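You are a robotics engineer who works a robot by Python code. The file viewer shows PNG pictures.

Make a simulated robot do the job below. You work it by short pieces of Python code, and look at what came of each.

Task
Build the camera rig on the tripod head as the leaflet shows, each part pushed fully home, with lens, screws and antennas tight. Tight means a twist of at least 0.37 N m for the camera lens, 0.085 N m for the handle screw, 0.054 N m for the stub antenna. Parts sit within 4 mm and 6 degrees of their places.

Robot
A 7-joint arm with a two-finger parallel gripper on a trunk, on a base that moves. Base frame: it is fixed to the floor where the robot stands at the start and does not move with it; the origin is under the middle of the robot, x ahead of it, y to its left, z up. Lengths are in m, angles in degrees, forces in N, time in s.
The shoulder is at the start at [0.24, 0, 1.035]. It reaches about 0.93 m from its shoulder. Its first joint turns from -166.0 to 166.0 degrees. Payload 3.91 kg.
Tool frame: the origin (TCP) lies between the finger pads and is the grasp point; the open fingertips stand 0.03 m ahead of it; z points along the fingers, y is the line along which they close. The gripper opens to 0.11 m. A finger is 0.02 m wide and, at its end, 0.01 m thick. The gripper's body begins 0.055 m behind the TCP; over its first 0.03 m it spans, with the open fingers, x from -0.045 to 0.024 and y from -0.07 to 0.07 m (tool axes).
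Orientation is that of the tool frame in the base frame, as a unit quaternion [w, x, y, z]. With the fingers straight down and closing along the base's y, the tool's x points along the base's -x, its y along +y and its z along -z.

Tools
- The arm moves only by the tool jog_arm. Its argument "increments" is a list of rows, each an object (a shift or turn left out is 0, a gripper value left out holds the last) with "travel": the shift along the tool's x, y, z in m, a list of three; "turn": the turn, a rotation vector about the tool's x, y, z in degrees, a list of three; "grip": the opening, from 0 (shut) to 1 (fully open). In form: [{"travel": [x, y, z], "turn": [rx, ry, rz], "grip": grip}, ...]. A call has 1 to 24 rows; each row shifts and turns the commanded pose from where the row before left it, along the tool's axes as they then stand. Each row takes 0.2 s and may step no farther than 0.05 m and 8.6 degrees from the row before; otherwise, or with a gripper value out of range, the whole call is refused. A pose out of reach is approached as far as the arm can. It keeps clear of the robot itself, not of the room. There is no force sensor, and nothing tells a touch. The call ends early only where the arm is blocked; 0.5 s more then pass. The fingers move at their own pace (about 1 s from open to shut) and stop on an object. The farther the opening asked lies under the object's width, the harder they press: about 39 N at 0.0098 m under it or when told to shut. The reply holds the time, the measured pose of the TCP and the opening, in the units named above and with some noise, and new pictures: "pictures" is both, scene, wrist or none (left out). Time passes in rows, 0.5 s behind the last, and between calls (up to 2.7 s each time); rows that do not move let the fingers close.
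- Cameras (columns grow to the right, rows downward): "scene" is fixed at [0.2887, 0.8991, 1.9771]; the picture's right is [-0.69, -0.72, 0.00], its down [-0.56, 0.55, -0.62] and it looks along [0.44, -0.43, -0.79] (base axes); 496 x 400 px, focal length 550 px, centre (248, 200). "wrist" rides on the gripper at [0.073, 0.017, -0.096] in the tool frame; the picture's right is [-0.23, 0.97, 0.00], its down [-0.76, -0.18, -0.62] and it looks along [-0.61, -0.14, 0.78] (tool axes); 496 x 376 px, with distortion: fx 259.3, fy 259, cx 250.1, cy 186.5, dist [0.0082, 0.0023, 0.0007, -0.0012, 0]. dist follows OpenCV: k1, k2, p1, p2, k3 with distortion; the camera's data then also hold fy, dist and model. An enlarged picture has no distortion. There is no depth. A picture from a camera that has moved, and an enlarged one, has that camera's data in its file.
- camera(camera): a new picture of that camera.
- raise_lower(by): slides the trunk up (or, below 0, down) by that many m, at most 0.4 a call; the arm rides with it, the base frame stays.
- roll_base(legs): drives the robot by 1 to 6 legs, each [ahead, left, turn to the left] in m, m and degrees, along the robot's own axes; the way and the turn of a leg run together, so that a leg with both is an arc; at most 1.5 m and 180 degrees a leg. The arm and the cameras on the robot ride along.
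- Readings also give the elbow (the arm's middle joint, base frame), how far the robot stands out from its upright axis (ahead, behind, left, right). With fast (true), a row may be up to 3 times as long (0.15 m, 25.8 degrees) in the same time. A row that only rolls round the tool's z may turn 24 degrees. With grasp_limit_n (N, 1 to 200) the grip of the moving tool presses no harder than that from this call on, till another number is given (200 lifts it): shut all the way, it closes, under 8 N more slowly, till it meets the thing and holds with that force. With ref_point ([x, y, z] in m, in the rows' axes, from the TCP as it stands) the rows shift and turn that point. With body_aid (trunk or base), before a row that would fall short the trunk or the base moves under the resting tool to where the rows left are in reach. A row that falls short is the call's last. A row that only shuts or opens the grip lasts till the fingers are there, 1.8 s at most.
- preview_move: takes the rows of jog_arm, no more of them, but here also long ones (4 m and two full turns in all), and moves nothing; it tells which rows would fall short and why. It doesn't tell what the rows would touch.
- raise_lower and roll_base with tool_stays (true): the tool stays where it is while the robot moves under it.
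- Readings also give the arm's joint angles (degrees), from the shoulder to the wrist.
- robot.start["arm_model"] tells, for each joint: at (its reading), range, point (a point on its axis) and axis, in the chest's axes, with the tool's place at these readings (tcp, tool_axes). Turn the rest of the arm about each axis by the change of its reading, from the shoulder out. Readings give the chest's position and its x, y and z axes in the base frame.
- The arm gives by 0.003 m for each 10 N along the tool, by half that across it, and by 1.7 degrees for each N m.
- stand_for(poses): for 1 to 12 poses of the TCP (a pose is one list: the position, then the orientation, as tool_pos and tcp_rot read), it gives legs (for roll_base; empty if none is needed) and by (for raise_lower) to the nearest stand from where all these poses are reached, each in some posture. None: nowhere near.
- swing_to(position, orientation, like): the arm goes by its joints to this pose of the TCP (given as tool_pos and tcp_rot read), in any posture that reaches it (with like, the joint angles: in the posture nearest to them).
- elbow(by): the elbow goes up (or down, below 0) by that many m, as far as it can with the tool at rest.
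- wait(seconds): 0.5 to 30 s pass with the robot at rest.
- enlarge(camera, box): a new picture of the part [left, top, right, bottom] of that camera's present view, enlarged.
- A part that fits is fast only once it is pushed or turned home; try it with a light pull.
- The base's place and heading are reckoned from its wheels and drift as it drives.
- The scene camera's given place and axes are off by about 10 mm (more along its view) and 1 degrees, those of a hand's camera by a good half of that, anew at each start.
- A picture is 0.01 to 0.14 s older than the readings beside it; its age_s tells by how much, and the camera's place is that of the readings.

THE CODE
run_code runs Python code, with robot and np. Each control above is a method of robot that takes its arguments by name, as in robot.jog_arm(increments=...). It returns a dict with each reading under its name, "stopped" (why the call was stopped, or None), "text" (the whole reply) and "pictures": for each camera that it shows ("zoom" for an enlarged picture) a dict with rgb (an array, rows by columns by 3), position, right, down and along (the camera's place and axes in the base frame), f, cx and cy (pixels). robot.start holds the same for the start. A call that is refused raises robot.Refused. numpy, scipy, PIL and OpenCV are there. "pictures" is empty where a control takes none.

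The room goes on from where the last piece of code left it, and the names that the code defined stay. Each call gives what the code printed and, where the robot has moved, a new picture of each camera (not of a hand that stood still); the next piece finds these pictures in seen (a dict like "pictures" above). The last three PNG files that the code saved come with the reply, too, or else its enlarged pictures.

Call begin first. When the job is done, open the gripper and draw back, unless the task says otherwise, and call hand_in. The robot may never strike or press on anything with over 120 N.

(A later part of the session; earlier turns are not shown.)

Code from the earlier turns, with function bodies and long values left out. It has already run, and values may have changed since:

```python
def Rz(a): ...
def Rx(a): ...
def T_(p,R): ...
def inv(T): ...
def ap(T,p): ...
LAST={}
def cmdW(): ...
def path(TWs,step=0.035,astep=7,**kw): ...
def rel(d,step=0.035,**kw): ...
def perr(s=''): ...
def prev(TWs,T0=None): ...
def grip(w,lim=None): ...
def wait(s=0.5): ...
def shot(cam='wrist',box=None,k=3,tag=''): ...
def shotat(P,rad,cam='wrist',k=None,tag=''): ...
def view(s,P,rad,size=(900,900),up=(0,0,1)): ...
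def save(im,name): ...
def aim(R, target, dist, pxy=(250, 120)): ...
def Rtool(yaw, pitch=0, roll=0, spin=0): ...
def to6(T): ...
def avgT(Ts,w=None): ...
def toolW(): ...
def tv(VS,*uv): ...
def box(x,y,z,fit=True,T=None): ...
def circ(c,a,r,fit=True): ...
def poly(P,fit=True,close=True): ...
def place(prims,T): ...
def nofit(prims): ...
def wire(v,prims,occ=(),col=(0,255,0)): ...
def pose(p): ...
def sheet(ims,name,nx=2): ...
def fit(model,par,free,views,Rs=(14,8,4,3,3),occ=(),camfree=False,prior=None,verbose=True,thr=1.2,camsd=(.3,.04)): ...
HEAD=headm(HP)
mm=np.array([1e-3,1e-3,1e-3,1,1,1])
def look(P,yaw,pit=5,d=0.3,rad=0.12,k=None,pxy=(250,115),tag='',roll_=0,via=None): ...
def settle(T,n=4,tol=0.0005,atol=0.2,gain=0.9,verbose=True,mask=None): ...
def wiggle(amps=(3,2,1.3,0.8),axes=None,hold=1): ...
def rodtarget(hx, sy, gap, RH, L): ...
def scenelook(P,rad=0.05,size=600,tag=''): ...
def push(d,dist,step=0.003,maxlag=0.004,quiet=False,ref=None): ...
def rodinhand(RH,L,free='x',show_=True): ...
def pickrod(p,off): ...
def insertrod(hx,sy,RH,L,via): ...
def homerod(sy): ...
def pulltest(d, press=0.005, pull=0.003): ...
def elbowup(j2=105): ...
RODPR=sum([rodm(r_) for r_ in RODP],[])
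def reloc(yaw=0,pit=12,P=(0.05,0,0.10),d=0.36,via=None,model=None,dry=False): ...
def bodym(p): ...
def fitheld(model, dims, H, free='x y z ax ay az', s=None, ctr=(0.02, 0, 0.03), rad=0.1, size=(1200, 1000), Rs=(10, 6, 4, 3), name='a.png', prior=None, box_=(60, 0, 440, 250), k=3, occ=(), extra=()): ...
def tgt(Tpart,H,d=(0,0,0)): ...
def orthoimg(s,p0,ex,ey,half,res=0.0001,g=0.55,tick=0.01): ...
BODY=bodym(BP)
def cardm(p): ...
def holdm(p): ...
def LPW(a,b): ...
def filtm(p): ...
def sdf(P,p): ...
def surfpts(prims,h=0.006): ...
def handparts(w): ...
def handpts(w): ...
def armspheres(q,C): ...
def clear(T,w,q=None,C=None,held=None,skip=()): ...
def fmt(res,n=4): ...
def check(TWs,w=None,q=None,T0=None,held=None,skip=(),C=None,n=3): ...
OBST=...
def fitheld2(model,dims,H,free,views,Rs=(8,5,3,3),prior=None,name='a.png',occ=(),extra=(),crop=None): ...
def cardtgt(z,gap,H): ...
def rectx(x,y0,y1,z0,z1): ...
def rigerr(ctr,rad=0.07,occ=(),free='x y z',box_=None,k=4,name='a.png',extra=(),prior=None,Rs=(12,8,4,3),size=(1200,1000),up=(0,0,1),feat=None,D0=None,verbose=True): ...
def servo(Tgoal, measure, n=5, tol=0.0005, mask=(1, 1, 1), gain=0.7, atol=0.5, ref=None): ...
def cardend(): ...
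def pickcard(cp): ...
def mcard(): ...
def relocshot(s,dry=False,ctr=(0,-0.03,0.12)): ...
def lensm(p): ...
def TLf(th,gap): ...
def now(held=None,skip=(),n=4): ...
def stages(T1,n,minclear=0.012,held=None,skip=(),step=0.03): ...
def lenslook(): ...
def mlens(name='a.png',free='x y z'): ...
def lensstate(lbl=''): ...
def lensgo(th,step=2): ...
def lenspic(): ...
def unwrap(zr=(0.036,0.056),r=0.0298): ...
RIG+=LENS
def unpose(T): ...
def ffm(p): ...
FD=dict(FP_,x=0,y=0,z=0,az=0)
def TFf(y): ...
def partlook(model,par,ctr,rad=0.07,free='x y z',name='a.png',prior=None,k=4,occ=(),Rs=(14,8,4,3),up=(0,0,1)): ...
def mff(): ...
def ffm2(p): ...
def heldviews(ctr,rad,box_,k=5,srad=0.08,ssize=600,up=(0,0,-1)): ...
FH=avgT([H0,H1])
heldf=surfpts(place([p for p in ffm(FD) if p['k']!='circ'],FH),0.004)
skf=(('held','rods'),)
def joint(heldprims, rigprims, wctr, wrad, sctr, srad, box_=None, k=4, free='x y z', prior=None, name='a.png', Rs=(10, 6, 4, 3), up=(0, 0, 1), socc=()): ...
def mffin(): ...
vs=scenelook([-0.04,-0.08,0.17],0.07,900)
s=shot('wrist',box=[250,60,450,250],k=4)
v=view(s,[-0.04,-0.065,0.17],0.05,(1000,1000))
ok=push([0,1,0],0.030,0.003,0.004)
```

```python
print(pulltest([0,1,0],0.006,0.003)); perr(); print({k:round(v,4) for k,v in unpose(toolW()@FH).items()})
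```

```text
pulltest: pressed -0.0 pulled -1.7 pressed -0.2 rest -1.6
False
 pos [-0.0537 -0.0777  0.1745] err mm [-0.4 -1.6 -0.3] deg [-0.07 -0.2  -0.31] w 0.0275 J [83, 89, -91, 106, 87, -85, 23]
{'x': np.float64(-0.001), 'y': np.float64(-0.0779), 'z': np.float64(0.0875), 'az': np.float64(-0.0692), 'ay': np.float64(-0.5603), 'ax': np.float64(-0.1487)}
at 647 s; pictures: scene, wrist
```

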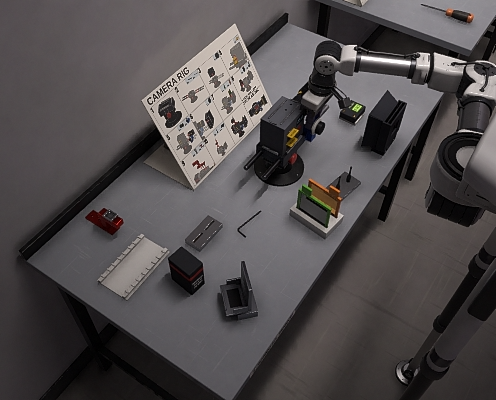

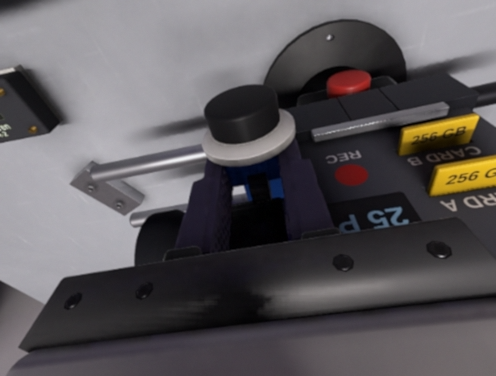

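```python
def sety(y,lab=''):
    C=cmdW(); p=C[:3,3].copy(); p[1]=y; path([T_(p,C[:3,:3])],0.003); wait(0.5); u=unpose(toolW()@FH); print(lab,'cmd',round(y*1000,1),'tool',round(toolW()[1,3]*1000,1),'block',round(u['y']*1000,1),'ax',round(u['ax'],2))
for y in (-0.080,-0.082): sety(y)
for y in (-0.077,-0.073,-0.071,-0.076): sety(y)
```

```text
cmd -80.0 tool -79.4 block -78.9 ax 0.2
 cmd -82.0 tool -81.5 block -81.2 ax 0.09
 cmd -77.0 tool -78.0 block -78.4 ax -0.17
 cmd -73.0 tool -76.4 block -77.7 ax -0.81
 cmd -71.0 tool -75.3 block -77.2 ax -1.14
 cmd -76.0 tool -77.3 block -77.8 ax -0.28
at 654 s; pictures: scene, wrist
```

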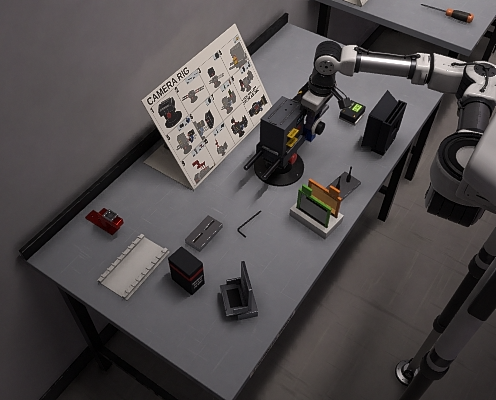

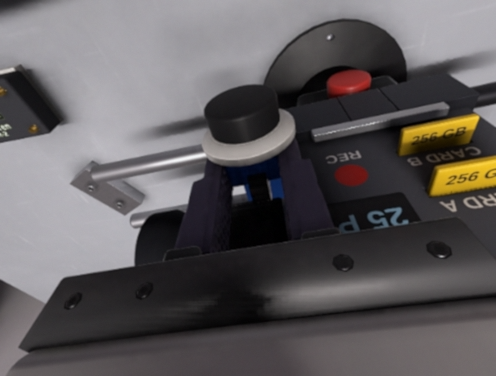

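```python
sety(-0.0765)
print(grip(0.034)); wait(0.6); perr()
rel([0,0,0.02],0.006); perr(); now()
rel([0,0,0.03],0.015); perr(); now()
rel([0,-0.0,0.06],0.03); perr(); now()
FFP=ffm(dict(FD,y=-0.078,z=0.086))
OBST['ff']=FFP
s=shotat(np.array([-0.03,-0.08,0.12]),0.08,k=4); v=view(s,[-0.03,-0.08,0.12],0.08,(1000,1000))
m=lambda p: ffm2(p)+HEAD+RODPR+RIG
p=fit(m,dict(x=0,y=-0.078,z=0.086,ax=0,ay=0,az=0),'y',[v],Rs=(10,6,3,3),camfree=True,camsd=(1,0.1))
save(v.draw(0.55,wire(v,m(p))),'a.png')
```

```text
cmd -76.5 tool -77.8 block -78.0 ax -0.15
0.0343
 pos [-0.0547 -0.0773  0.1753] err mm [-1.4 -0.8  0.5] deg [ 0.35  0.1  -0.24] w 0.0343 J [83, 89, -91, 105, 88, -85, 22]
 pos [-0.0543 -0.0766  0.1946] err mm [-1.  -0.1 -0.3] deg [ 0.32  0.09 -0.17] w 0.0343 J [83, 89, -90, 106, 88, -86, 22]
   now J [83, 89, -90, 106, 88, -86, 22] fingers-body 4; fingers-lens 13; body-body 31; fingers-head 40
 pos [-0.054  -0.0777  0.2255] err mm [-0.7 -1.2  0.6] deg [ 0.36  0.11 -0.23] w 0.0343 J [83, 91, -86, 105, 91, -89, 22]
   now J [83, 91, -86, 105, 91, -89, 22] fingers-body 4; fingers-lens 18; fingers-cards 53; body-body 60
 pos [-0.0559 -0.075   0.2872] err mm [-2.6  1.5  2.3] deg [ 0.31  0.05 -0.2 ] w 0.0343 J [82, 95, -80, 104, 96, -94, 22]
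   now J [82, 95, -80, 104, 96, -94, 22] fingers-body 39; fingers-lens 67; arm-body 159; arm-lens 183
fit n [611] med px 0.77 y=-79.00(0.05)
at 659 s; pictures: scene, wrist, a.png
```

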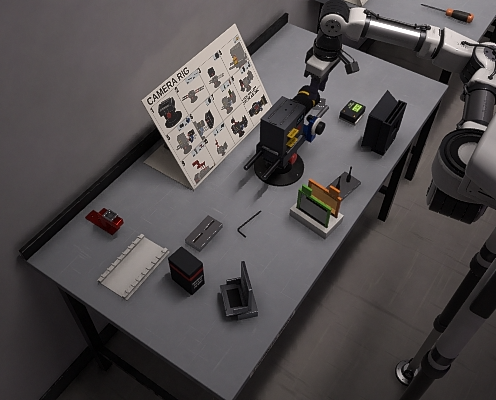

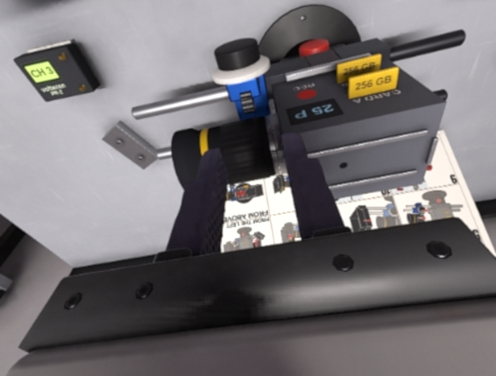

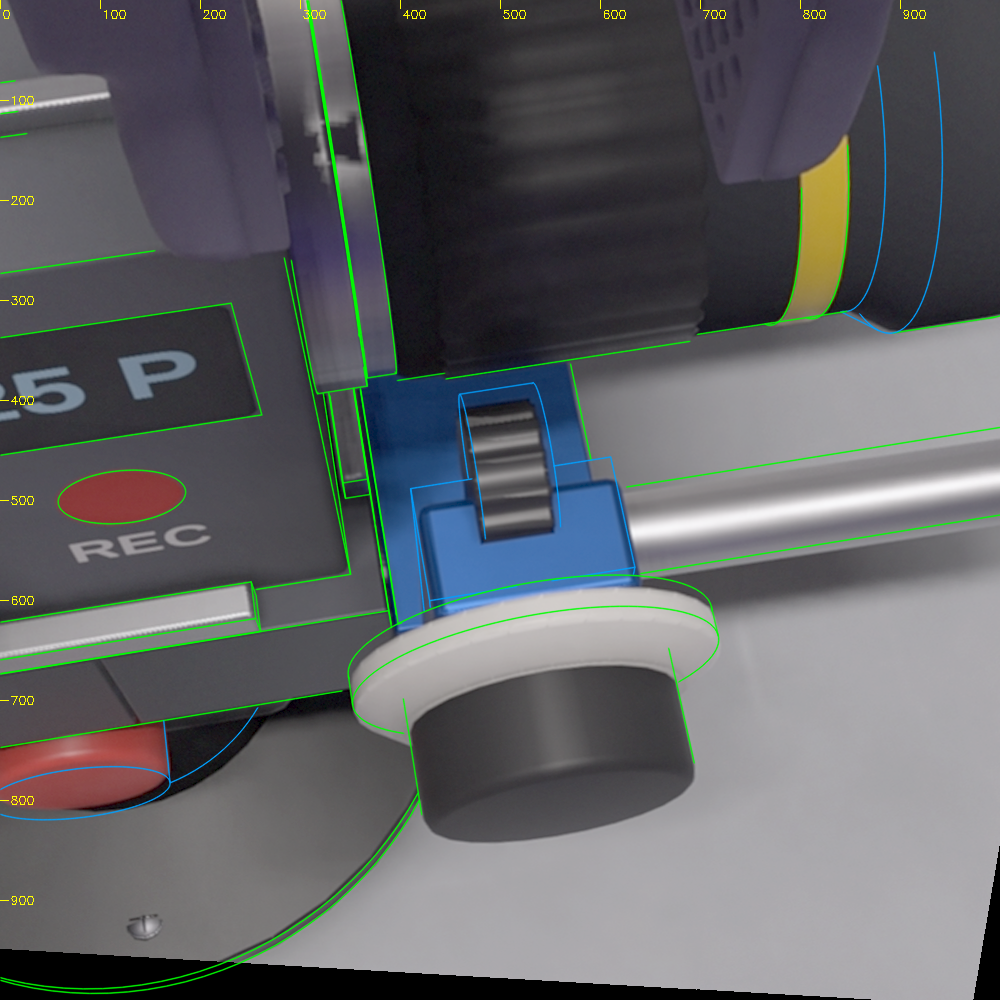

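```python
v1=v
s=look((-0.045,-0.075,0.12),0,40,0.22,0.09,k=4,via=[T_([-0.12,-0.075,0.33],Rtool(0,20))])
v2=view(s,[-0.045,-0.075,0.12],0.08,(1000,1000)); v3=scenelook([-0.045,-0.075,0.12],0.08,700)
p=fit(m,dict(x=0,y=-0.078,z=0.086,ax=0,ay=0,az=0),'x y z ax ay az',[v1,v2],Rs=(16,10,6,3,3),camfree=True,camsd=(1,0.1))
sheet([v.draw(0.55,wire(v,m(p))) for v in (v1,v2)],'a.png')
```

```text
look pos [-0.1141 -0.0734  0.1941] err mm [ 0.1 -1.4 -1.1] deg [ 0.06  0.27 -0.08] w 0.0343 J [112, 72, -89, 133, 63, -66, 21]
fit n [664, 458] med px 0.66 x=-0.49(0.31) y=-78.10(0.10) z=85.24(0.28) ax=1.38(0.16) ay=-0.54(0.24) az=-0.22(0.16)
at 662 s; pictures: scene, wrist, a.png
```

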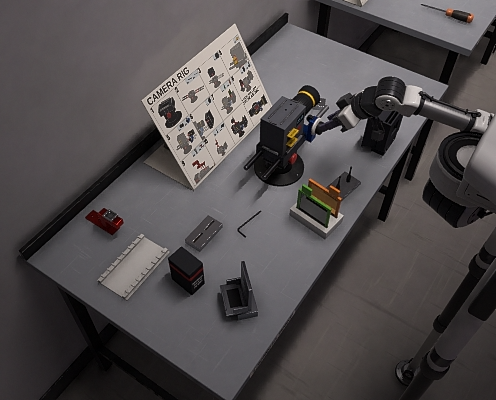

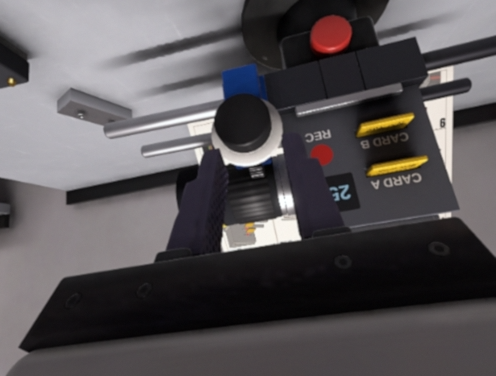

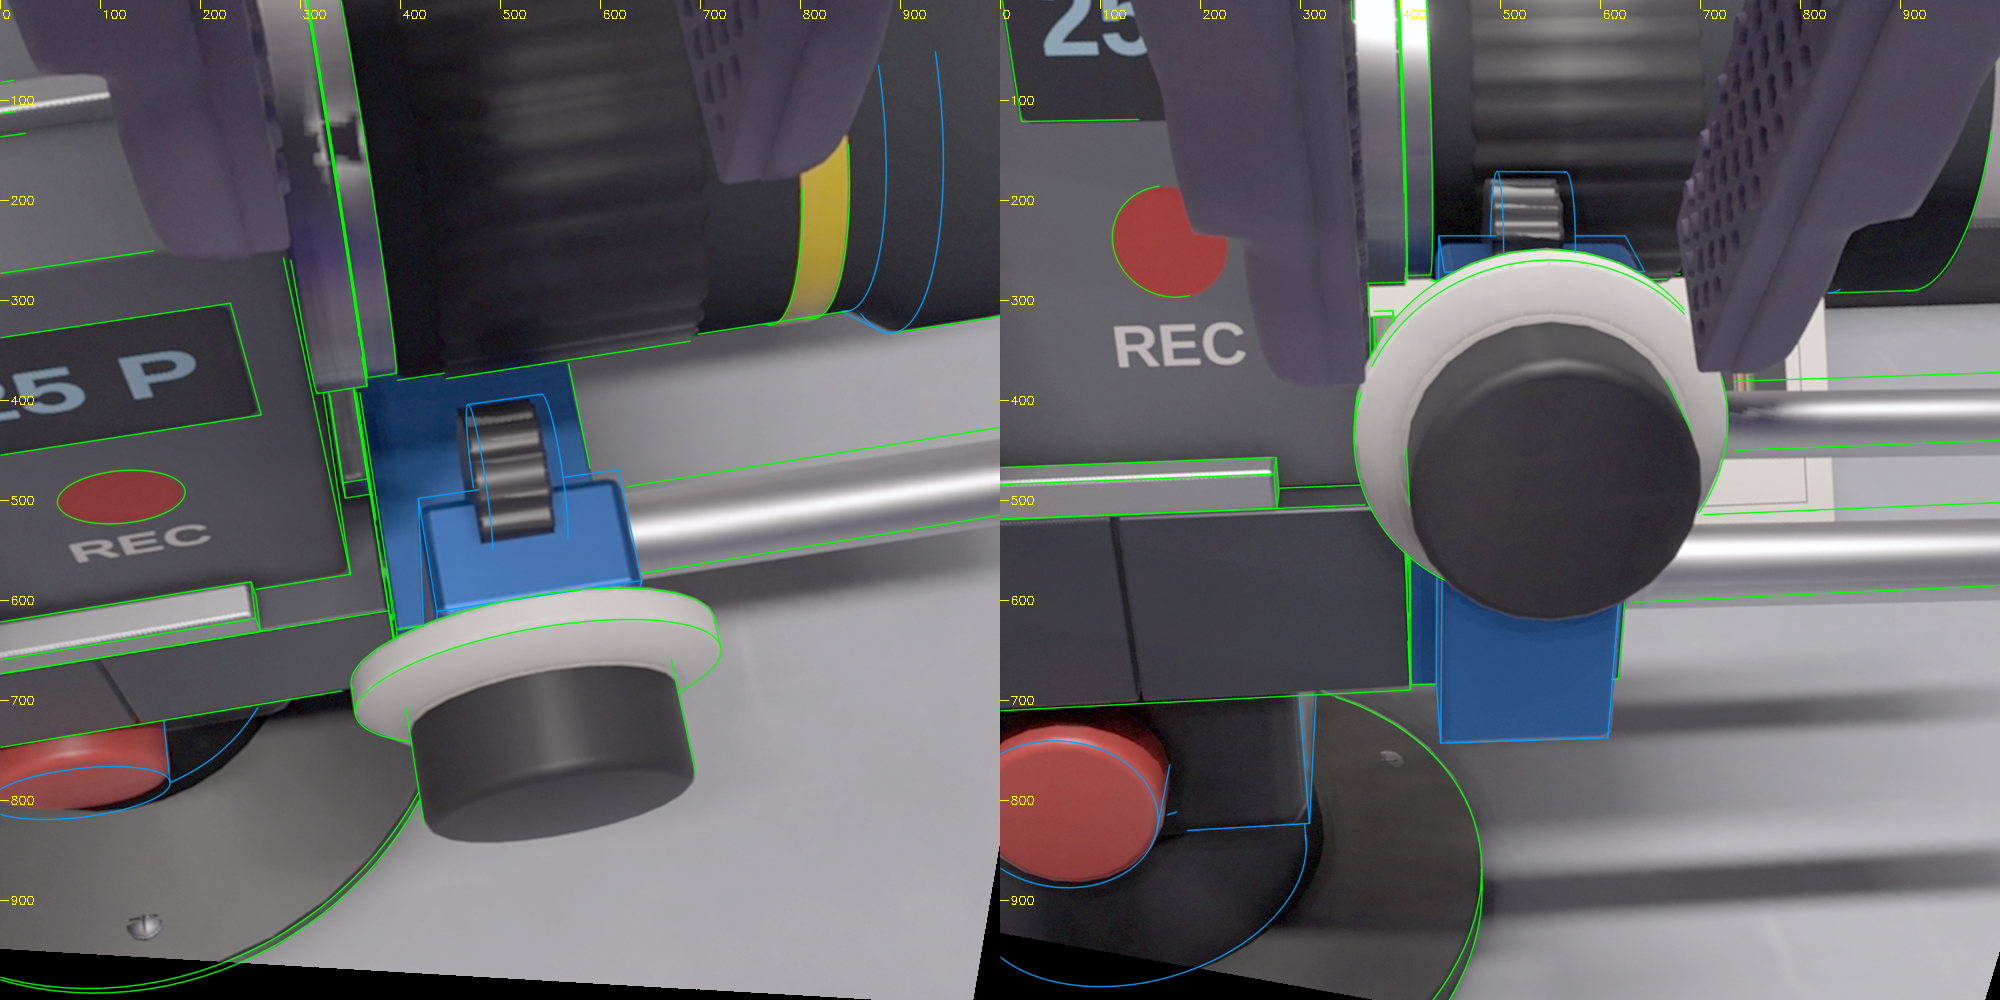

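```python
FFP=ffm(dict(FD,y=-0.0781,z=0.0855)); OBST['ff']=FFP
print(OBST['matte'][0]['lo'],OBST['matte'][0]['hi'],OBST['matte'][0]['T'][:3,3])
MB0=np.array([-0.2,-0.25,0.08])
T1=T_([-0.15,-0.10,0.32],Rtool(0,10))
for yaw,pit in ((0,-10),(0,10),(-60,0),(-90,0),(60,0),(90,0),(-45,-20),(0,-45)):
    T=aim(Rtool(yaw,pit),MB0,0.33,(250,115)); print(yaw,pit,prev([T1,T])[:150]); check([T1,T])
```

```text
[-0.245 -0.33   0.   ] [-0.15  -0.175  0.17 ] [0. 0. 0.]
0 -10 every row is in reach
  -> [-0.15 -0.1   0.32] [100, 95, -72, 118, 99, -94, 20] margin 15 | fingers-ff 36; fingers-body 56; fingers-cards 66
  -> [-0.21  -0.238  0.288] [101, 97, -82, 98, 98, -107, -3] margin 8 | arm-matte 206; arm-body 230; arm-lens 244
0 10 would fall short: row 2 (row 2: the arm would meet the robot's body; short by 0.012 m and 0.0 degrees; another posture of the arm reaches the last pos
  -> [-0.15 -0.1   0.32] [100, 95, -72, 118, 99, -94, 20] margin 15 | fingers-ff 36; fingers-body 56; fingers-cards 66
  -> [-0.281 -0.238  0.272] [122, 87, -75, 114, 94, -95, -8] margin 20 | arm-matte 198; arm-body 234; arm-lens 256
-60 0 every row is in reach
  -> [-0.15 -0.1   0.32] [100, 95, -72, 118, 99, -94, 20] margin 15 | fingers-ff 36; fingers-body 56; fingers-cards 66
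  -> [-0.212 -0.204  0.283] [108, 97, -80, 108, 100, -97, 62] margin 18 | arm-matte 203; arm-body 229; arm-lens 249
-90 0 every row is in reach
  -> [-0.15 -0.1   0.32] [100, 95, -72, 118, 99, -94, 20] margin 15 | fingers-ff 36; fingers-body 56; fingers-cards 66
  -> [-0.188 -0.204  0.283] [104, 99, -82, 105, 100, -95, 92] margin 20 | arm-matte 203; arm-body 228; arm-lens 236
60 0 every row is in reach
  -> [-0.15 -0.1   0.32] [100, 95, -72, 118, 99, -94, 20] margin 15 | fingers-ff 36; fingers-body 56; fingers-cards 66
  -> [-0.234 -0.284  0.283] [108, 91, -77, 96, 93, -103, -71] margin 12 | arm-matte 203; arm-body 232; arm-lens 253
90 0 every row is in reach
  -> [-0.15 -0.1   0.32] [100, 95, -72, 118, 99, -94, 20] margin 15 | fingers-ff 36; fingers-body 56; fingers-cards 66
  -> [-0.212 -0.296  0.283] [104, 91, -77, 91, 91, -103, -102] margin 12 | arm-matte 203; arm-body 230; arm-lens 251
-45 -20 every row is in reach
  -> [-0.15 -0.1   0.32] [100, 95, -72, 118, 99, -94, 20] margin 15 | fingers-ff 36; fingers-body 56; fingers-cards 66
  -> [-0.173 -0.26   0.287] [90, 98, -87, 76, 108, -112, 33] margin 3 | arm-matte 199; arm-body 227; arm-lens 230
0 -45 every row is in reach
  -> [-0.15 -0.1   0.32] [100, 95, -72, 118, 99, -94, 20] margin 15 | fingers-ff 36; fingers-body 56; fingers-cards 66
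  -> [-0.089 -0.238  0.257] [60, 97, -105, 49, 94, -128, -17] margin -13 | arm-lens 125; arm-body 177; arm-matte 190
at 662 s; pictures: scene, wrist
```

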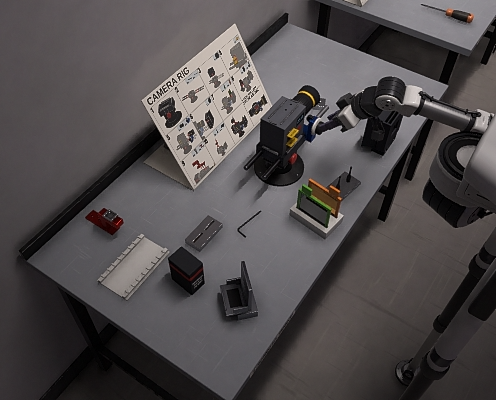

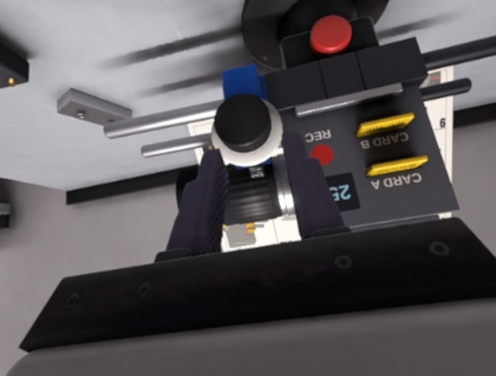

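```python
path([T1],0.035,7); grip(0.11)
MS=[]
for yaw,pit in ((0,-5),(-80,5),(80,5)):
    s=look(MB0,yaw,pit,0.33,0.13,k=3.5)
    if s is not None: MS.append(s)
MV=[view(s,MB0,0.125,(1000,1000)) for s in MS]+[scenelook(MB0,0.125,1000)]
sheet([v.draw(0.45) for v in MV],'a.png')
```

```text
look pos [-0.23   -0.2355  0.2858] err mm [-1.6  2.1 -0.9] deg [0.02 0.12 0.  ] w 0.1101 J [107, 100, -84, 103, 101, -99, -4]
look pos [-0.1994 -0.1848  0.2791] err mm [-0.5  0.2  0.5] deg [ 0.07 -0.07 -0.11] w 0.1101 J [107, 106, -85, 113, 101, -88, 86]
look pos [-0.2234 -0.3102  0.2789] err mm [-0.2  0.5  0.3] deg [ 0.25  0.22 -0.1 ] w 0.1101 J [104, 93, -79, 86, 97, -102, -97]
at 676 s; pictures: scene, wrist, a.png
```

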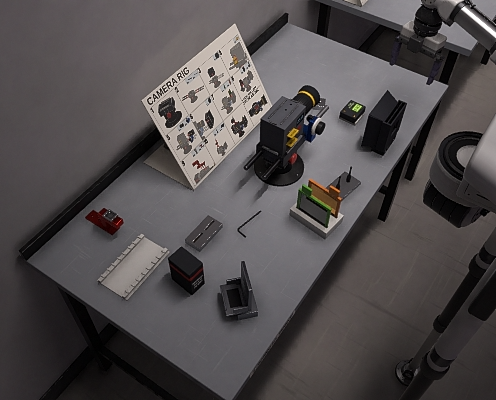

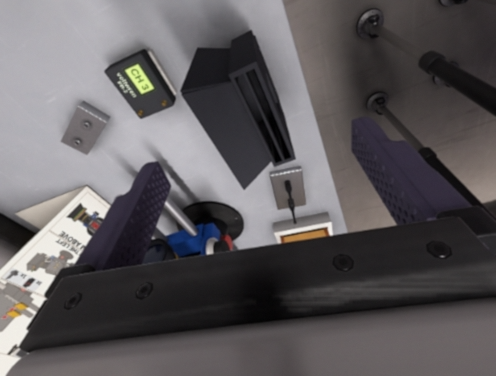

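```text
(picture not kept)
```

```python
def sp(u,v,sc=2000/1932): 
    u*=sc; v*=sc; return (u%1000,v%1000)
pts={'r+':[(328,627),(1637,546),(263,1221),(1549,1418)],'r-':[(853,463),(1596,117),(437,1676),(1652,1130)],
'f-':[(806,355),(1488,119),(565,1628),(1553,1115)],'f+':[(297,510),(1506,549),(372,1189),(1446,1401)],
'hood+':[(206,315),(1290,552),(529,1078),(1272,1351)],'hood-':[(774,154),(1311,60),(791,1555),(1402,1035)],
'botr+':[(373,707),(1586,712),None,(1545,1733)],'botr-':[(750,587),None,(452,1802),(1643,1445)],'hoodb+':[None,(1341,753),None,(1280,1729)],
'blk r+':[(420,707),None,None,(1556,1774)],'hole+':[(466,686),None,None,(1569,1704)],'hole-':[(655,626),None,None,(1620,1552)],
'win+':[(498,610),None,None,(1581,1424)],'winb+':[(496,645),None,None,(1579,1538)],'win-':[(669,556),None,None,(1619,1312)]}
MP={}
for k,uv in pts.items():
    x,e=tv(MV,*[None if p is None else sp(*p) for p in uv]); MP[k]=x; print(k,(x*1000).round(1),e)
c=(MP['r+']+MP['r-'])/2; d=MP['r+']-MP['r-']; az=np.degrees(np.arctan2(d[1],d[0])); print(c,az,np.linalg.norm(d))
# part frame as mounted: +y toward the camera (rear), origin on the rear face at the table
Tm=T_([c[0],c[1],0],Rz(az))
for k in MP: print(k,(ap(inv(Tm),MP[k])*1000).round(1))
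print(MV[3].onz(*sp(1402,1747),0), (ap(inv(Tm),MV[3].onz(*sp(1402,1747),0))*1000).round(1))
```

```text
r+ [-237.8 -205.3  137.8] [0.89 0.29 0.63 0.49]
r- [-236.2 -320.8  137.7] [0.68 0.36 0.27 0.73]
f- [-209.8 -320.5  137.5] [0.77 0.3  0.3  0.73]
f+ [-211.4 -205.2  137.3] [1.07 0.45 0.64 0.53]
hood+ [-169.3 -198.2  150.8] [0.77 0.08 0.37 0.55]
hood- [-167.4 -326.3  150.9] [0.89 0.36 0.58 0.64]
botr+ [-238.1 -205.2   28.7] [0.8  0.53 0.58]
botr- [-235.9 -320.9   27.5] [1.12 0.55 0.57]
hoodb+ [-169.4 -195.3   22.5] [0.14 0.14]
blk r+ [-238.1 -218.1    1.7] [0.48 0.48]
hole+ [-237.8 -233.    13.2] [0.57 0.57]
hole- [-236.9 -292.9   13.4] [0.74 0.74]
win+ [-237.6 -242.   104.2] [0.67 0.67]
winb+ [-237.8 -241.7   64.8] [0.84 0.84]
win- [-237.3 -283.5  106.9] [0.83 0.83]
[-0.237  -0.2631  0.1378] 90.7822541005229 0.11550891211208697
r+ [ 57.8   0.  137.8]
r- [-57.8   0.  137.7]
f- [-57.8 -26.4 137.5]
f+ [ 57.5 -26.3 137.3]
hood+ [ 64.  -68.6 150.8]
hood- [-64.2 -68.7 150.9]
botr+ [57.9  0.3 28.7]
botr- [-57.8  -0.3  27.5]
hoodb+ [ 66.8 -68.5  22.5]
blk r+ [45.   0.5  1.7]
hole+ [30.1  0.4 13.2]
hole- [-29.8   0.3  13.4]
win+ [ 21.1   0.3 104.2]
winb+ [21.4  0.6 64.8]
win- [-20.4   0.7 106.9]
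[-0.1955 -0.219   0.    ] [ 43.6 -42.1   0. ]
at 676 s; pictures: none, as the robot has not moved
```

```python
def mbm(p,parts=None):
    w=p['w']/2; t=p['t']; h=p['h']; hy=-p['hy']
    pr=[box((-w,w),(-t,0),(p['z0'],h)),box((-p['bw']/2,p['bw']/2),(-p['bl'],0),(0,p['z0']))]
    pr+=[circ((sg*0.03,0.00005,p['hz']),(0,1,0),p['hr']) for sg in (-1,1)]
    a=p['win']/2; pr+=[poly([(-a,5e-5,p['wz']-a),(a,5e-5,p['wz']-a),(a,5e-5,p['wz']+a),(-a,5e-5,p['wz']+a)])]
    s=p['sw']/2
    for c in (p['s1'],p['s2']): pr+=[poly([(-s,-c-p['st']/2,h+5e-5),(s,-c-p['st']/2,h+5e-5),(s,-c+p['st']/2,h+5e-5),(-s,-c+p['st']/2,h+5e-5)])]
    pr+=[poly([(-p['tx'],hy,p['tz']),(p['tx'],hy,p['tz'])],close=False)]
    for sg in (-1,1): pr+=[poly([(sg*p['sx_'],hy,p['tz']-0.002),(sg*p['sx_'],hy,0.023)],close=False)]
    # hood plates as occluders
    L=np.hypot(p['hy']-t,p['tz']-0.134); a_=np.degrees(np.arctan2(p['tz']-0.134,p['hy']-t))
    pr+=place([box((-0.056,0.056),(-L+0.0005,0),(-0.002,-0.0004),False)],T_([0,-t,0.134],Rx(-a_)))
    L=np.hypot(p['hy']-t,p['sx_']-0.053); a_=np.degrees(np.arctan2(p['sx_']-0.053,p['hy']-t))
    for sg in (-1,1): pr+=place([box((-sg*0.002,-sg*0.0004),(-L+0.0005,0),(0.03,0.14),False)],T_([sg*0.053,-t,0],Rz(sg*a_)))
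    return place(pr,pose(p))
MD=dict(x=c[0],y=c[1],z=0,az=az,ax=0,ay=0,w=0.1156,t=0.0264,h=0.1376,z0=0.028,bw=0.09,bl=0.042,hz=0.013,hr=0.0085,win=0.042,wz=0.086,sw=0.106,st=0.0075,s1=0.008,s2=0.0187,hy=0.0686,tx=0.064,tz=0.151,sx_=0.0668)
for s in MS: s.pop('fix',None)
MD=fit(mbm,MD,'x y az w t h z0 bw bl hz hr win wz sw st s1 s2 hy tz sx_',MV,Rs=(8,5,4,3,3),camfree=True,camsd=(0.6,0.08))
print(fit.dc.round(2))
sheet([v.draw(0.45,wire(v,mbm(MD))) for v in MV],'a.png')
```

```text
fit n [413, 215, 457, 318] med px 0.27 x=-236.70(0.07) y=-263.15(0.25) az=90.81(0.04) w=115.60(0.15) t=26.55(0.07) h=137.83(0.23) z0=27.31(0.31) bw=89.43(0.32) bl=41.88(0.33) hz=13.03(0.37) hr=7.60(0.14) win=42.43(0.28) wz=85.31(0.48) sw=106.26(0.14) st=8.52(0.08) s1=8.03(0.06) s2=19.02(0.07) hy=68.92(0.12) tz=151.46(0.40) sx_=66.32(0.14)
[[-1.17 -0.02 -0.19  0.01 -0.08 -0.02]
 [-0.61  0.47 -0.05  0.01  0.03 -0.07]
 [-0.07  0.08  0.08  0.02 -0.04 -0.03]
 [ 0.    0.    0.    0.    0.    0.  ]]
at 676 s; pictures: a.png
```

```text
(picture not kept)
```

```python
_mbm0=mbm
def mbm(p):
    q=dict(MD,**{k:p[k] for k in ('x','y','z','ax','ay','az')}); pr=_mbm0(dict(q,x=0,y=0,z=0,ax=0,ay=0,az=0))[:-3]; t=q['t']
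    L=np.hypot(q['hy']-t,q['tz']-0.136); a_=np.degrees(np.arctan2(q['tz']-0.136,q['hy']-t))
    for f0,f1,hw in ((0,0.35,0.05),(0.35,0.7,0.055),(0.7,0.99,0.06)):
        pr+=place([box((-hw,hw),(-L*f1,-L*f0),(-0.002,-0.0004),False)],T_([0,-t,0.136],Rx(-a_)))
        pr+=place([box((-hw,hw),(-L*f1,-L*f0),(0.0004,0.002),False)],T_([0,-t,0.036],Rx(a_)))
    L=np.hypot(q['hy']-t,q['sx_']-0.0505); a_=np.degrees(np.arctan2(q['sx_']-0.0505,q['hy']-t))
    for sg in (-1,1):
        for f0,f1,hw in ((0,0.35,0.05),(0.35,0.7,0.055),(0.7,0.99,0.06)):
            pr+=place([box((-sg*0.002,-sg*0.0004),(-L*f1,-L*f0),(0.086-hw,0.086+hw),False)],T_([sg*0.0505,-t,0],Rz(sg*a_)))
    return place(pr,pose(q))
Z6=dict(x=0,y=0,z=0,ax=0,ay=0,az=0)
MB=mbm(Z6); OBST['matte']=mbm(MD)
GM=T_([-0.057,-0.0344,0.128],Rtool(0,-10)); MH=inv(GM)
Tg=pose(MD)@GM; up=lambda T,d: T_([0,0,d],np.eye(3))@T
def along(T,d): return T@T_([0,0,d],np.eye(3))
def TMB(y,z=0.086,x=0): return T_([x,y,z],np.eye(3))
heldm=surfpts(place(MB,MH))
seq=[along(Tg,-0.09),Tg]
print(prev(seq)); check(seq,0.09)
seq2=[up(Tg,0.10),tgt(T_([-0.10,-0.27,0.11],Rz(30)),MH),tgt(TMB(-0.235),MH),tgt(TMB(-0.153),MH)]
print(prev(seq+seq2)); check(seq2,0.067,q=check.q,T0=Tg,held=heldm,skip=('matte',),n=4)
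```

```text
every row is in reach
  -> [-0.202 -0.304  0.217] [105, 91, -87, 97, 81, -92, -99] margin 16 | fingers-matte 36; arm-matte 157; arm-lens 224
  -> [-0.201 -0.32   0.128] [104, 84, -94, 94, 74, -85, -100] margin 25 | fingers-matte 10; body-matte 27; fingers-receiver 63
every row is in reach
  -> [-0.201 -0.32   0.228] [104, 92, -86, 94, 82, -92, -101] margin 23 | held-table 20; held-receiver 57; arm-matte 89; arm-lens 199
  -> [-0.132 -0.328  0.238] [87, 92, -86, 72, 84, -102, -45] margin 13 | held-rods 42; held-receiver 61; held-lens 87; arm-matte 167
  -> [-0.057 -0.269  0.214] [75, 90, -86, 65, 86, -104, -11] margin 11 | held-rods 20; held-receiver 41; held-screws 56; fingers-lens 71
  -> [-0.057 -0.187  0.214] [77, 88, -85, 81, 88, -105, 3] margin 10 | held-rods -4; held-lens 1; fingers-lens 21; held-receiver 41
at 676 s; pictures: scene, wrist
```

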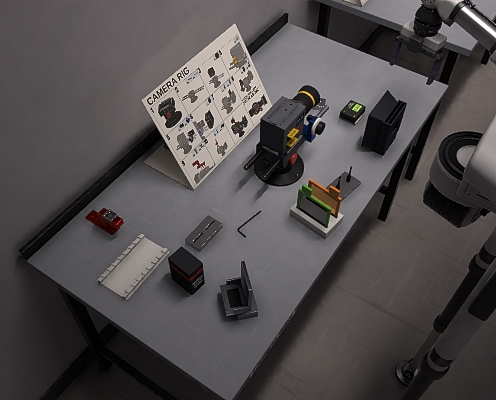

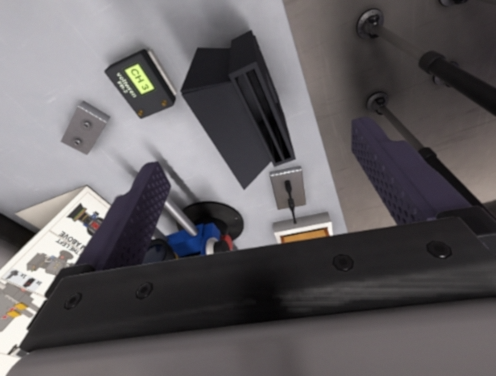

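```python
grip(0.092,200)
path([along(Tg,-0.065)],0.03,7); wait(0.6); perr()
ctr=ap(pose(MD),[-0.03,-0.03,0.11])
p=partlook(mbm,{k:MD[k] for k in Z6},ctr,0.09,'x y z az',prior={'z':0.5,'az':0.2},Rs=(10,6,4,3))
```

```text
pos [-0.2021 -0.3074  0.1927] err mm [-0.4  1.   0.7] deg [ 0.23  0.13 -0.23] w 0.0921 J [105, 88, -88, 97, 78, -91, -99]
fit n [154] med px 0.28 x=-237.56(0.05) y=-263.50(0.08) z=0.22(0.23) az=90.83(0.08)
at 678 s; pictures: scene, wrist, a.png
```

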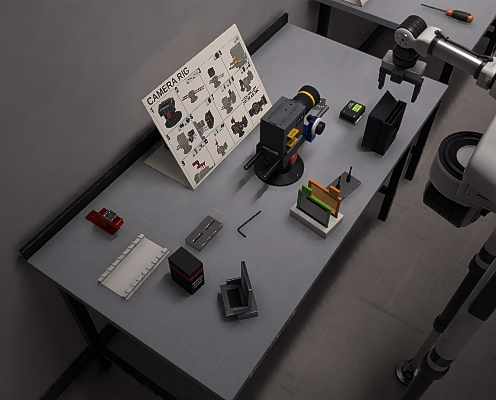

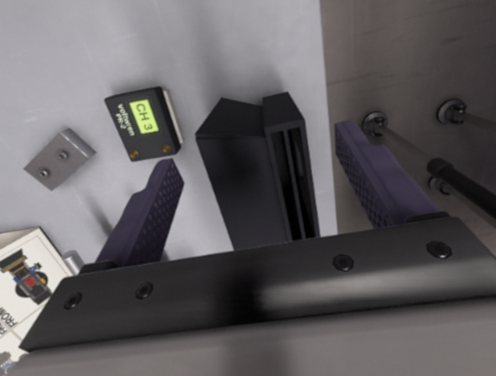

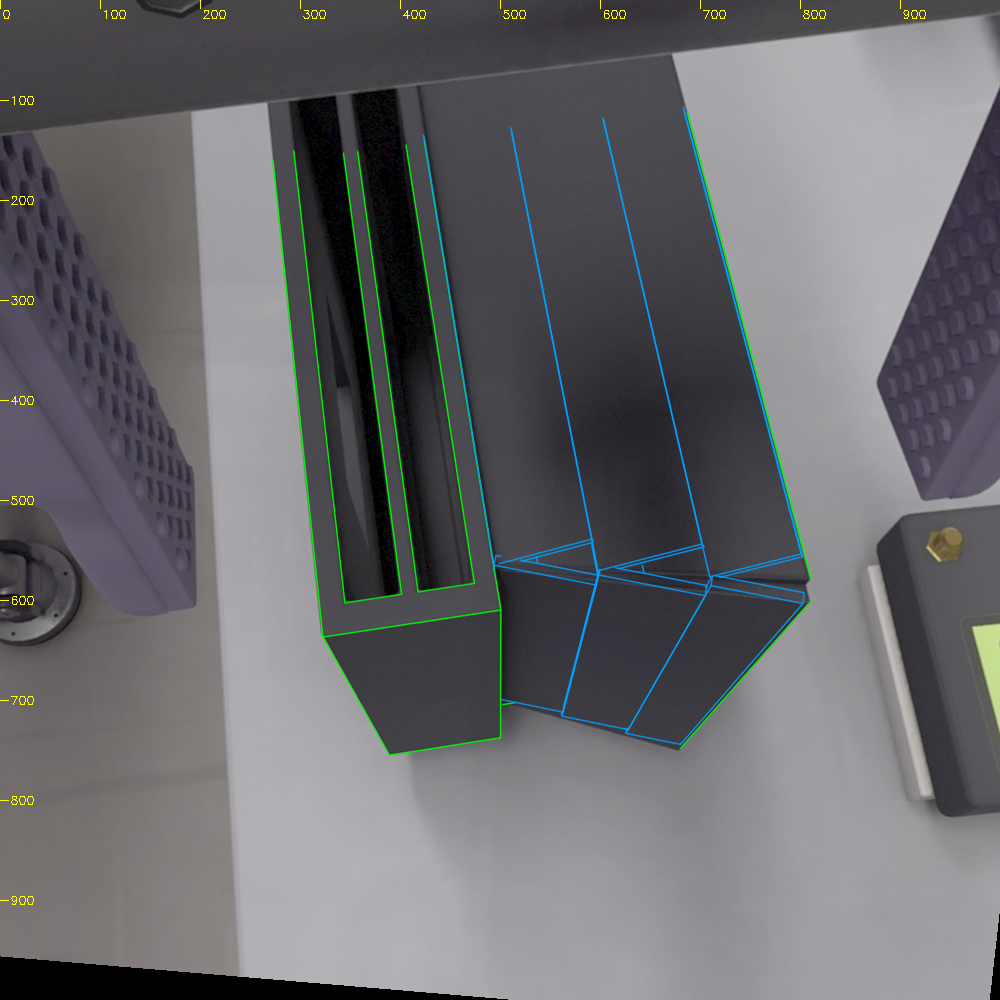

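```python
PM=dict(p); Tg=pose(PM)@GM
path([Tg],0.015,5); wait(0.5); settle(Tg,3,0.0006,0.3)
print(grip(0.074)); wait(0.4)
print(grip(0.066,15)); wait(0.6); perr()
H=fitheld(lambda p:mbm(p),{},inv(toolW())@pose(PM),'x y z ax ay az',ctr=(0,0,0.01),rad=0.08,size=(1200,1000),box_=(100,40,440,260),k=4,prior={'x':2,'y':2,'z':2,'ax':1,'ay':1,'az':1})
```

```text
settled 3 [ 0.47 -1.04  0.66] [0.2  0.14 0.19]
0.0738
Traceback (most recent call last):
  File "code121", line 3, in <module>
    print(grip(0.074)); wait(0.4)
                        ~~~~^^^^^
Refused: 0.4 is not a number from 0.5 to 30
at 684 s; pictures: scene, wrist
```

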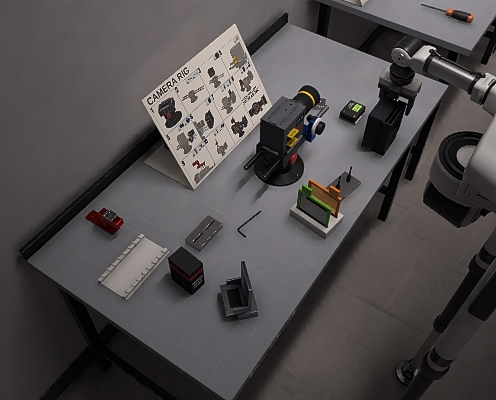

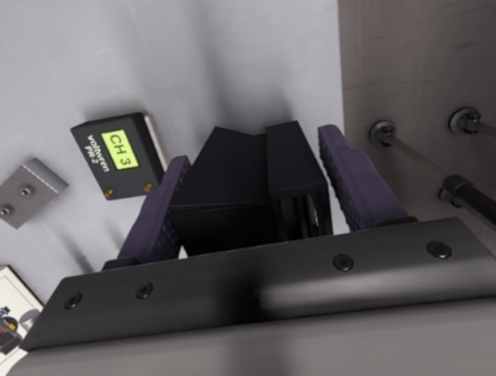

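```python
print(grip(0.065,15)); wait(0.6); perr()
HP={'x':2,'y':2,'z':2,'ax':1,'ay':1,'az':1}
H=fitheld(lambda p:mbm(p),{},inv(toolW())@pose(PM),'x y z ax ay az',ctr=(0,0,0.01),rad=0.08,size=(1200,1000),box_=(100,40,440,260),k=4,prior=HP)
```

```text
0.0687
 pos [-0.2025 -0.319   0.1275] err mm [-0.8  0.7  0. ] deg [ 0.05 -0.06 -0.31] w 0.0687 J [105, 82, -92, 94, 72, -86, -101]
fit n [107] med px 0.27 x=0.21(0.18) y=-0.07(0.28) z=-0.19(0.35) ax=-0.08(0.10) ay=-0.03(0.08) az=0.13(0.23)
at 685 s; pictures: scene, wrist, a.png
```

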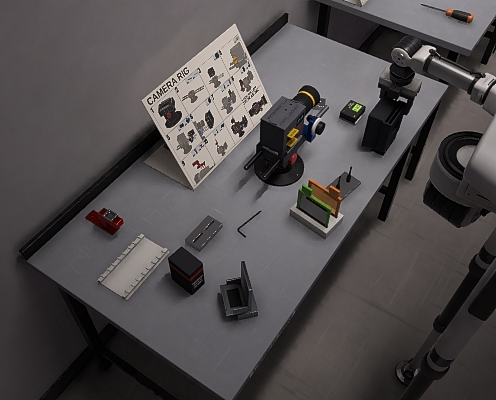

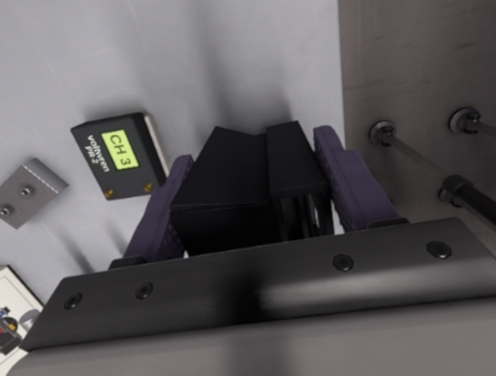

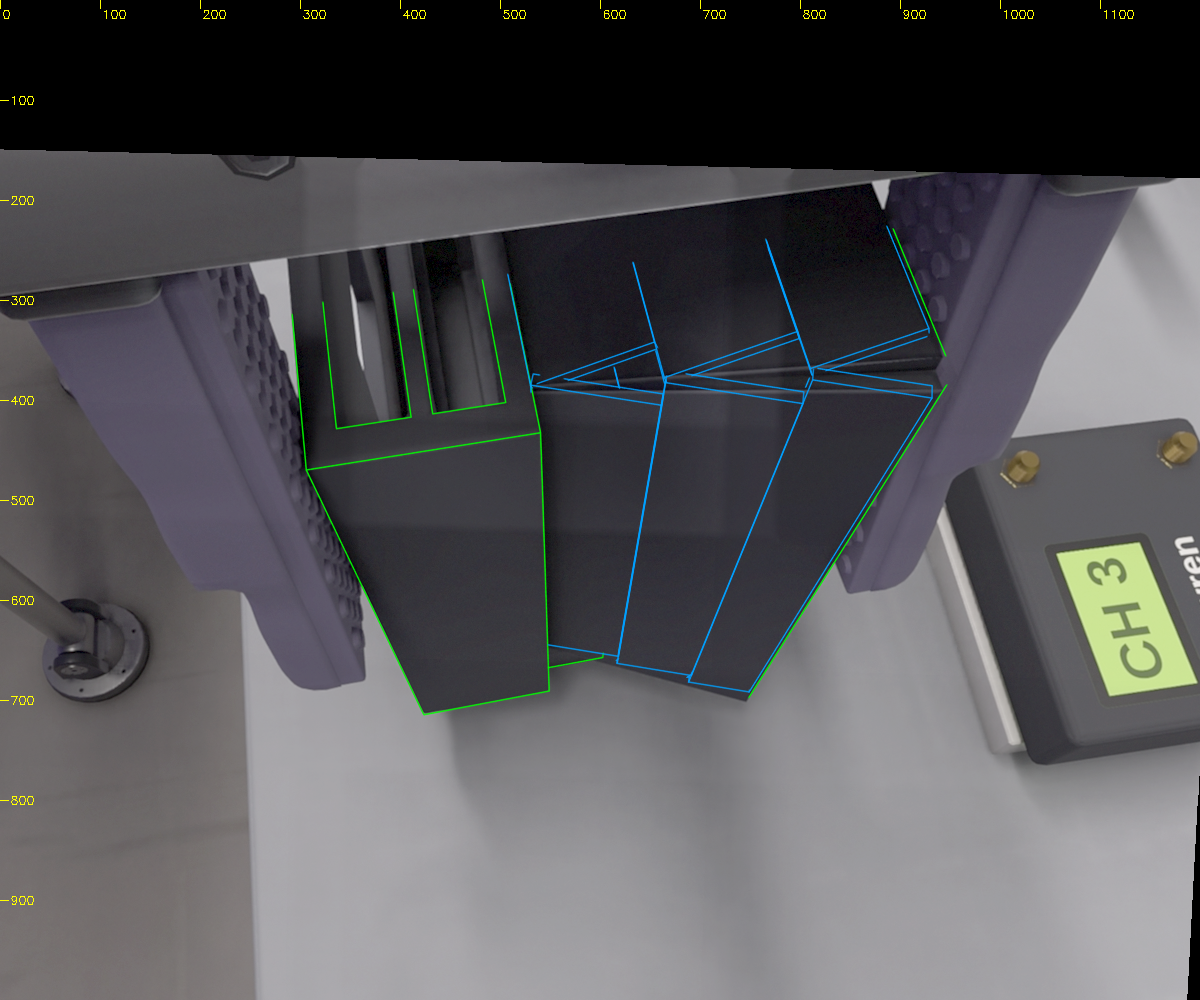

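```python
print(grip(0.057,200)); wait(0.6)
kw=dict(ctr=(0,0,0.01),rad=0.08,size=(1200,1000),box_=(100,40,440,260),k=4,prior=HP)
H1=fitheld(lambda p:mbm(p),{},H,'x y z ax ay az',**kw)
rel([0,0,0.008],0.003); wait(0.6); perr()
H2=fitheld(lambda p:mbm(p),{},H1,'x y z ax ay az',**kw)
wait(3)
H3=fitheld(lambda p:mbm(p),{},H2,'x y z ax ay az',**kw)
```

```text
0.0686
fit n [102] med px 0.21 x=0.02(0.18) y=0.00(0.27) z=-0.06(0.38) ax=0.02(0.10) ay=0.01(0.08) az=-0.04(0.23)
 pos [-0.2021 -0.3194  0.1354] err mm [-0.4  0.3 -0.2] deg [ 0.02  0.07 -0.31] w 0.0686 J [104, 83, -91, 94, 73, -87, -101]
fit n [104] med px 0.25 x=-0.01(0.17) y=0.01(0.26) z=0.04(0.33) ax=-0.02(0.10) ay=-0.01(0.08) az=0.04(0.22)
fit n [103] med px 0.19 x=0.07(0.17) y=-0.10(0.26) z=-0.20(0.32) ax=0.00(0.10) ay=0.03(0.07) az=-0.11(0.22)
at 691 s; pictures: scene, wrist, a.png
```

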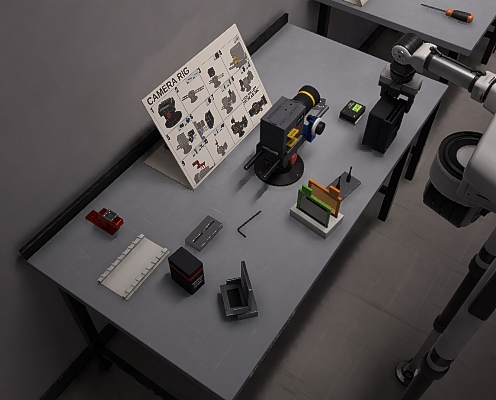

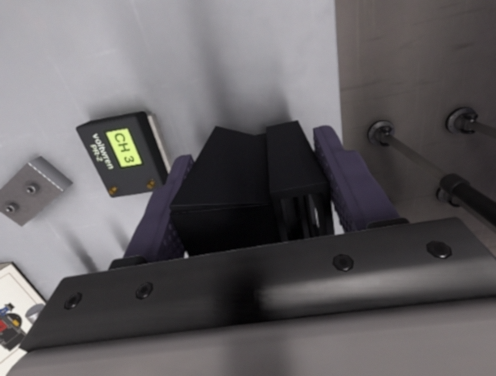

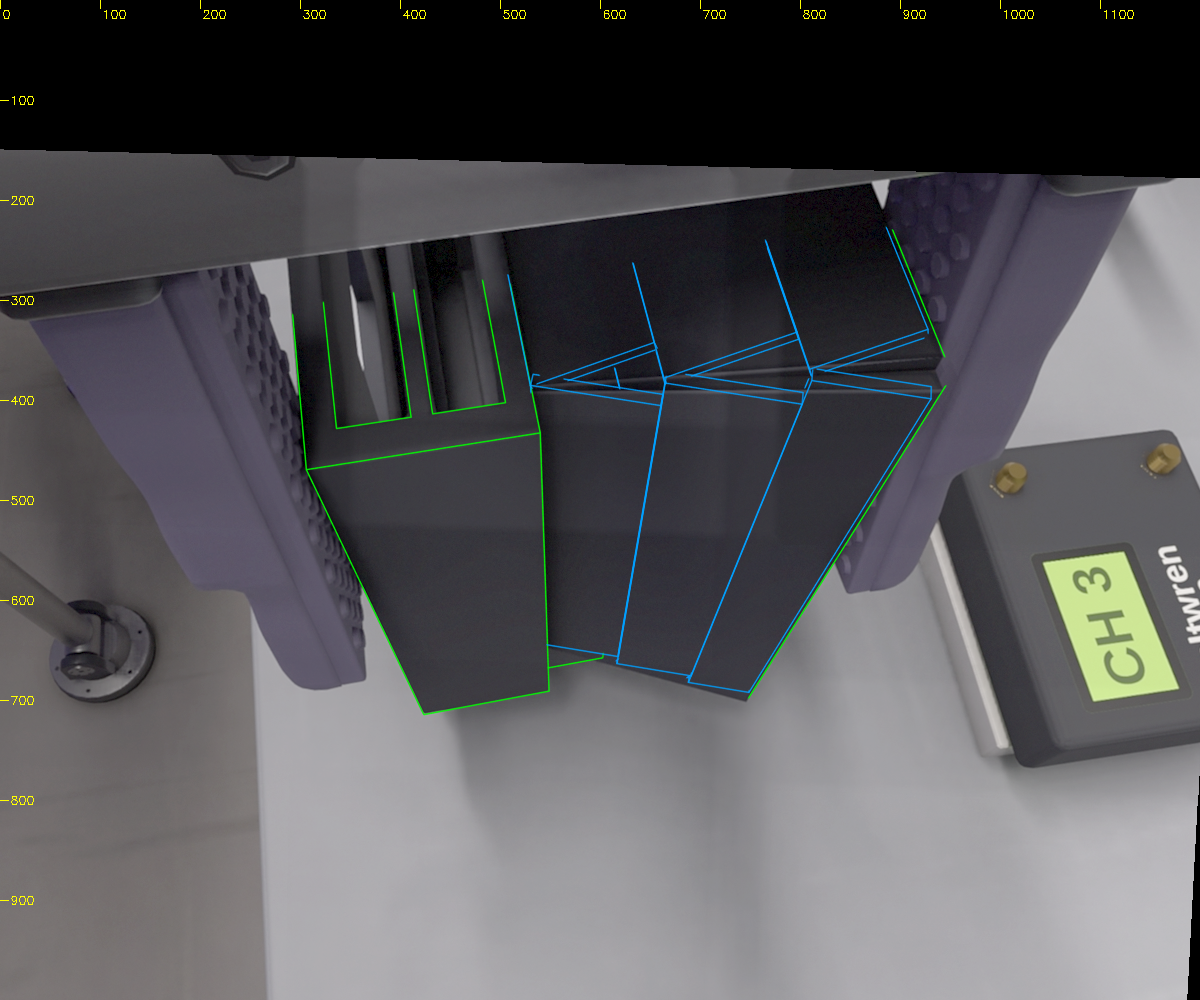

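```python
MH=avgT([H,H1,H2]); heldm=surfpts(place(MB,MH)); OBST.pop('matte')
path([up(cmdW(),0.10)],0.015,5)
path([tgt(T_([-0.10,-0.27,0.11],Rz(30)),MH),tgt(TMB(-0.245,0.095),MH),tgt(TMB(-0.235),MH)],0.015,4); wait(0.8); perr(); now(heldm)
H4=fitheld(lambda p:mbm(p),{},MH,'x y z ax ay az',name=None,**kw)
RIGF=HEAD+RODPR+RIG+nofit(FFP)
D=joint(place(MB,MH),RIGF,(-0.04,-0.2,0.11),0.12,(0,-0.235,0.15),0.11,box_=(150,20,496,260),k=3.5)
print((to6(D)/mm).round(2))
```

```text
pos [-0.057  -0.2697  0.2123] err mm [-0.8 -0.5 -1.2] deg [ 0.08 -0.12 -0.11] w 0.0686 J [75, 86, -83, 64, 81, -105, -11]
   now J [75, 86, -83, 64, 81, -105, -11] held-rods 20; held-receiver 40; held-screws 55; fingers-lens 70
fit n [108] med px 0.33 x=0.11(0.18) y=-0.07(0.28) z=-0.02(0.41) ax=-0.01(0.10) ay=-0.06(0.08) az=-0.08(0.22)
fit n [85, 624] med px 0.60 x=0.85(0.07) y=-0.44(0.09) z=0.01(0.11) sx=-0.06(0.13) sy=0.20(0.26) sz=-0.34(0.25)
[-0.85  0.44 -0.01  0.    0.    0.  ]
at 700 s; pictures: scene, wrist, a.png
```

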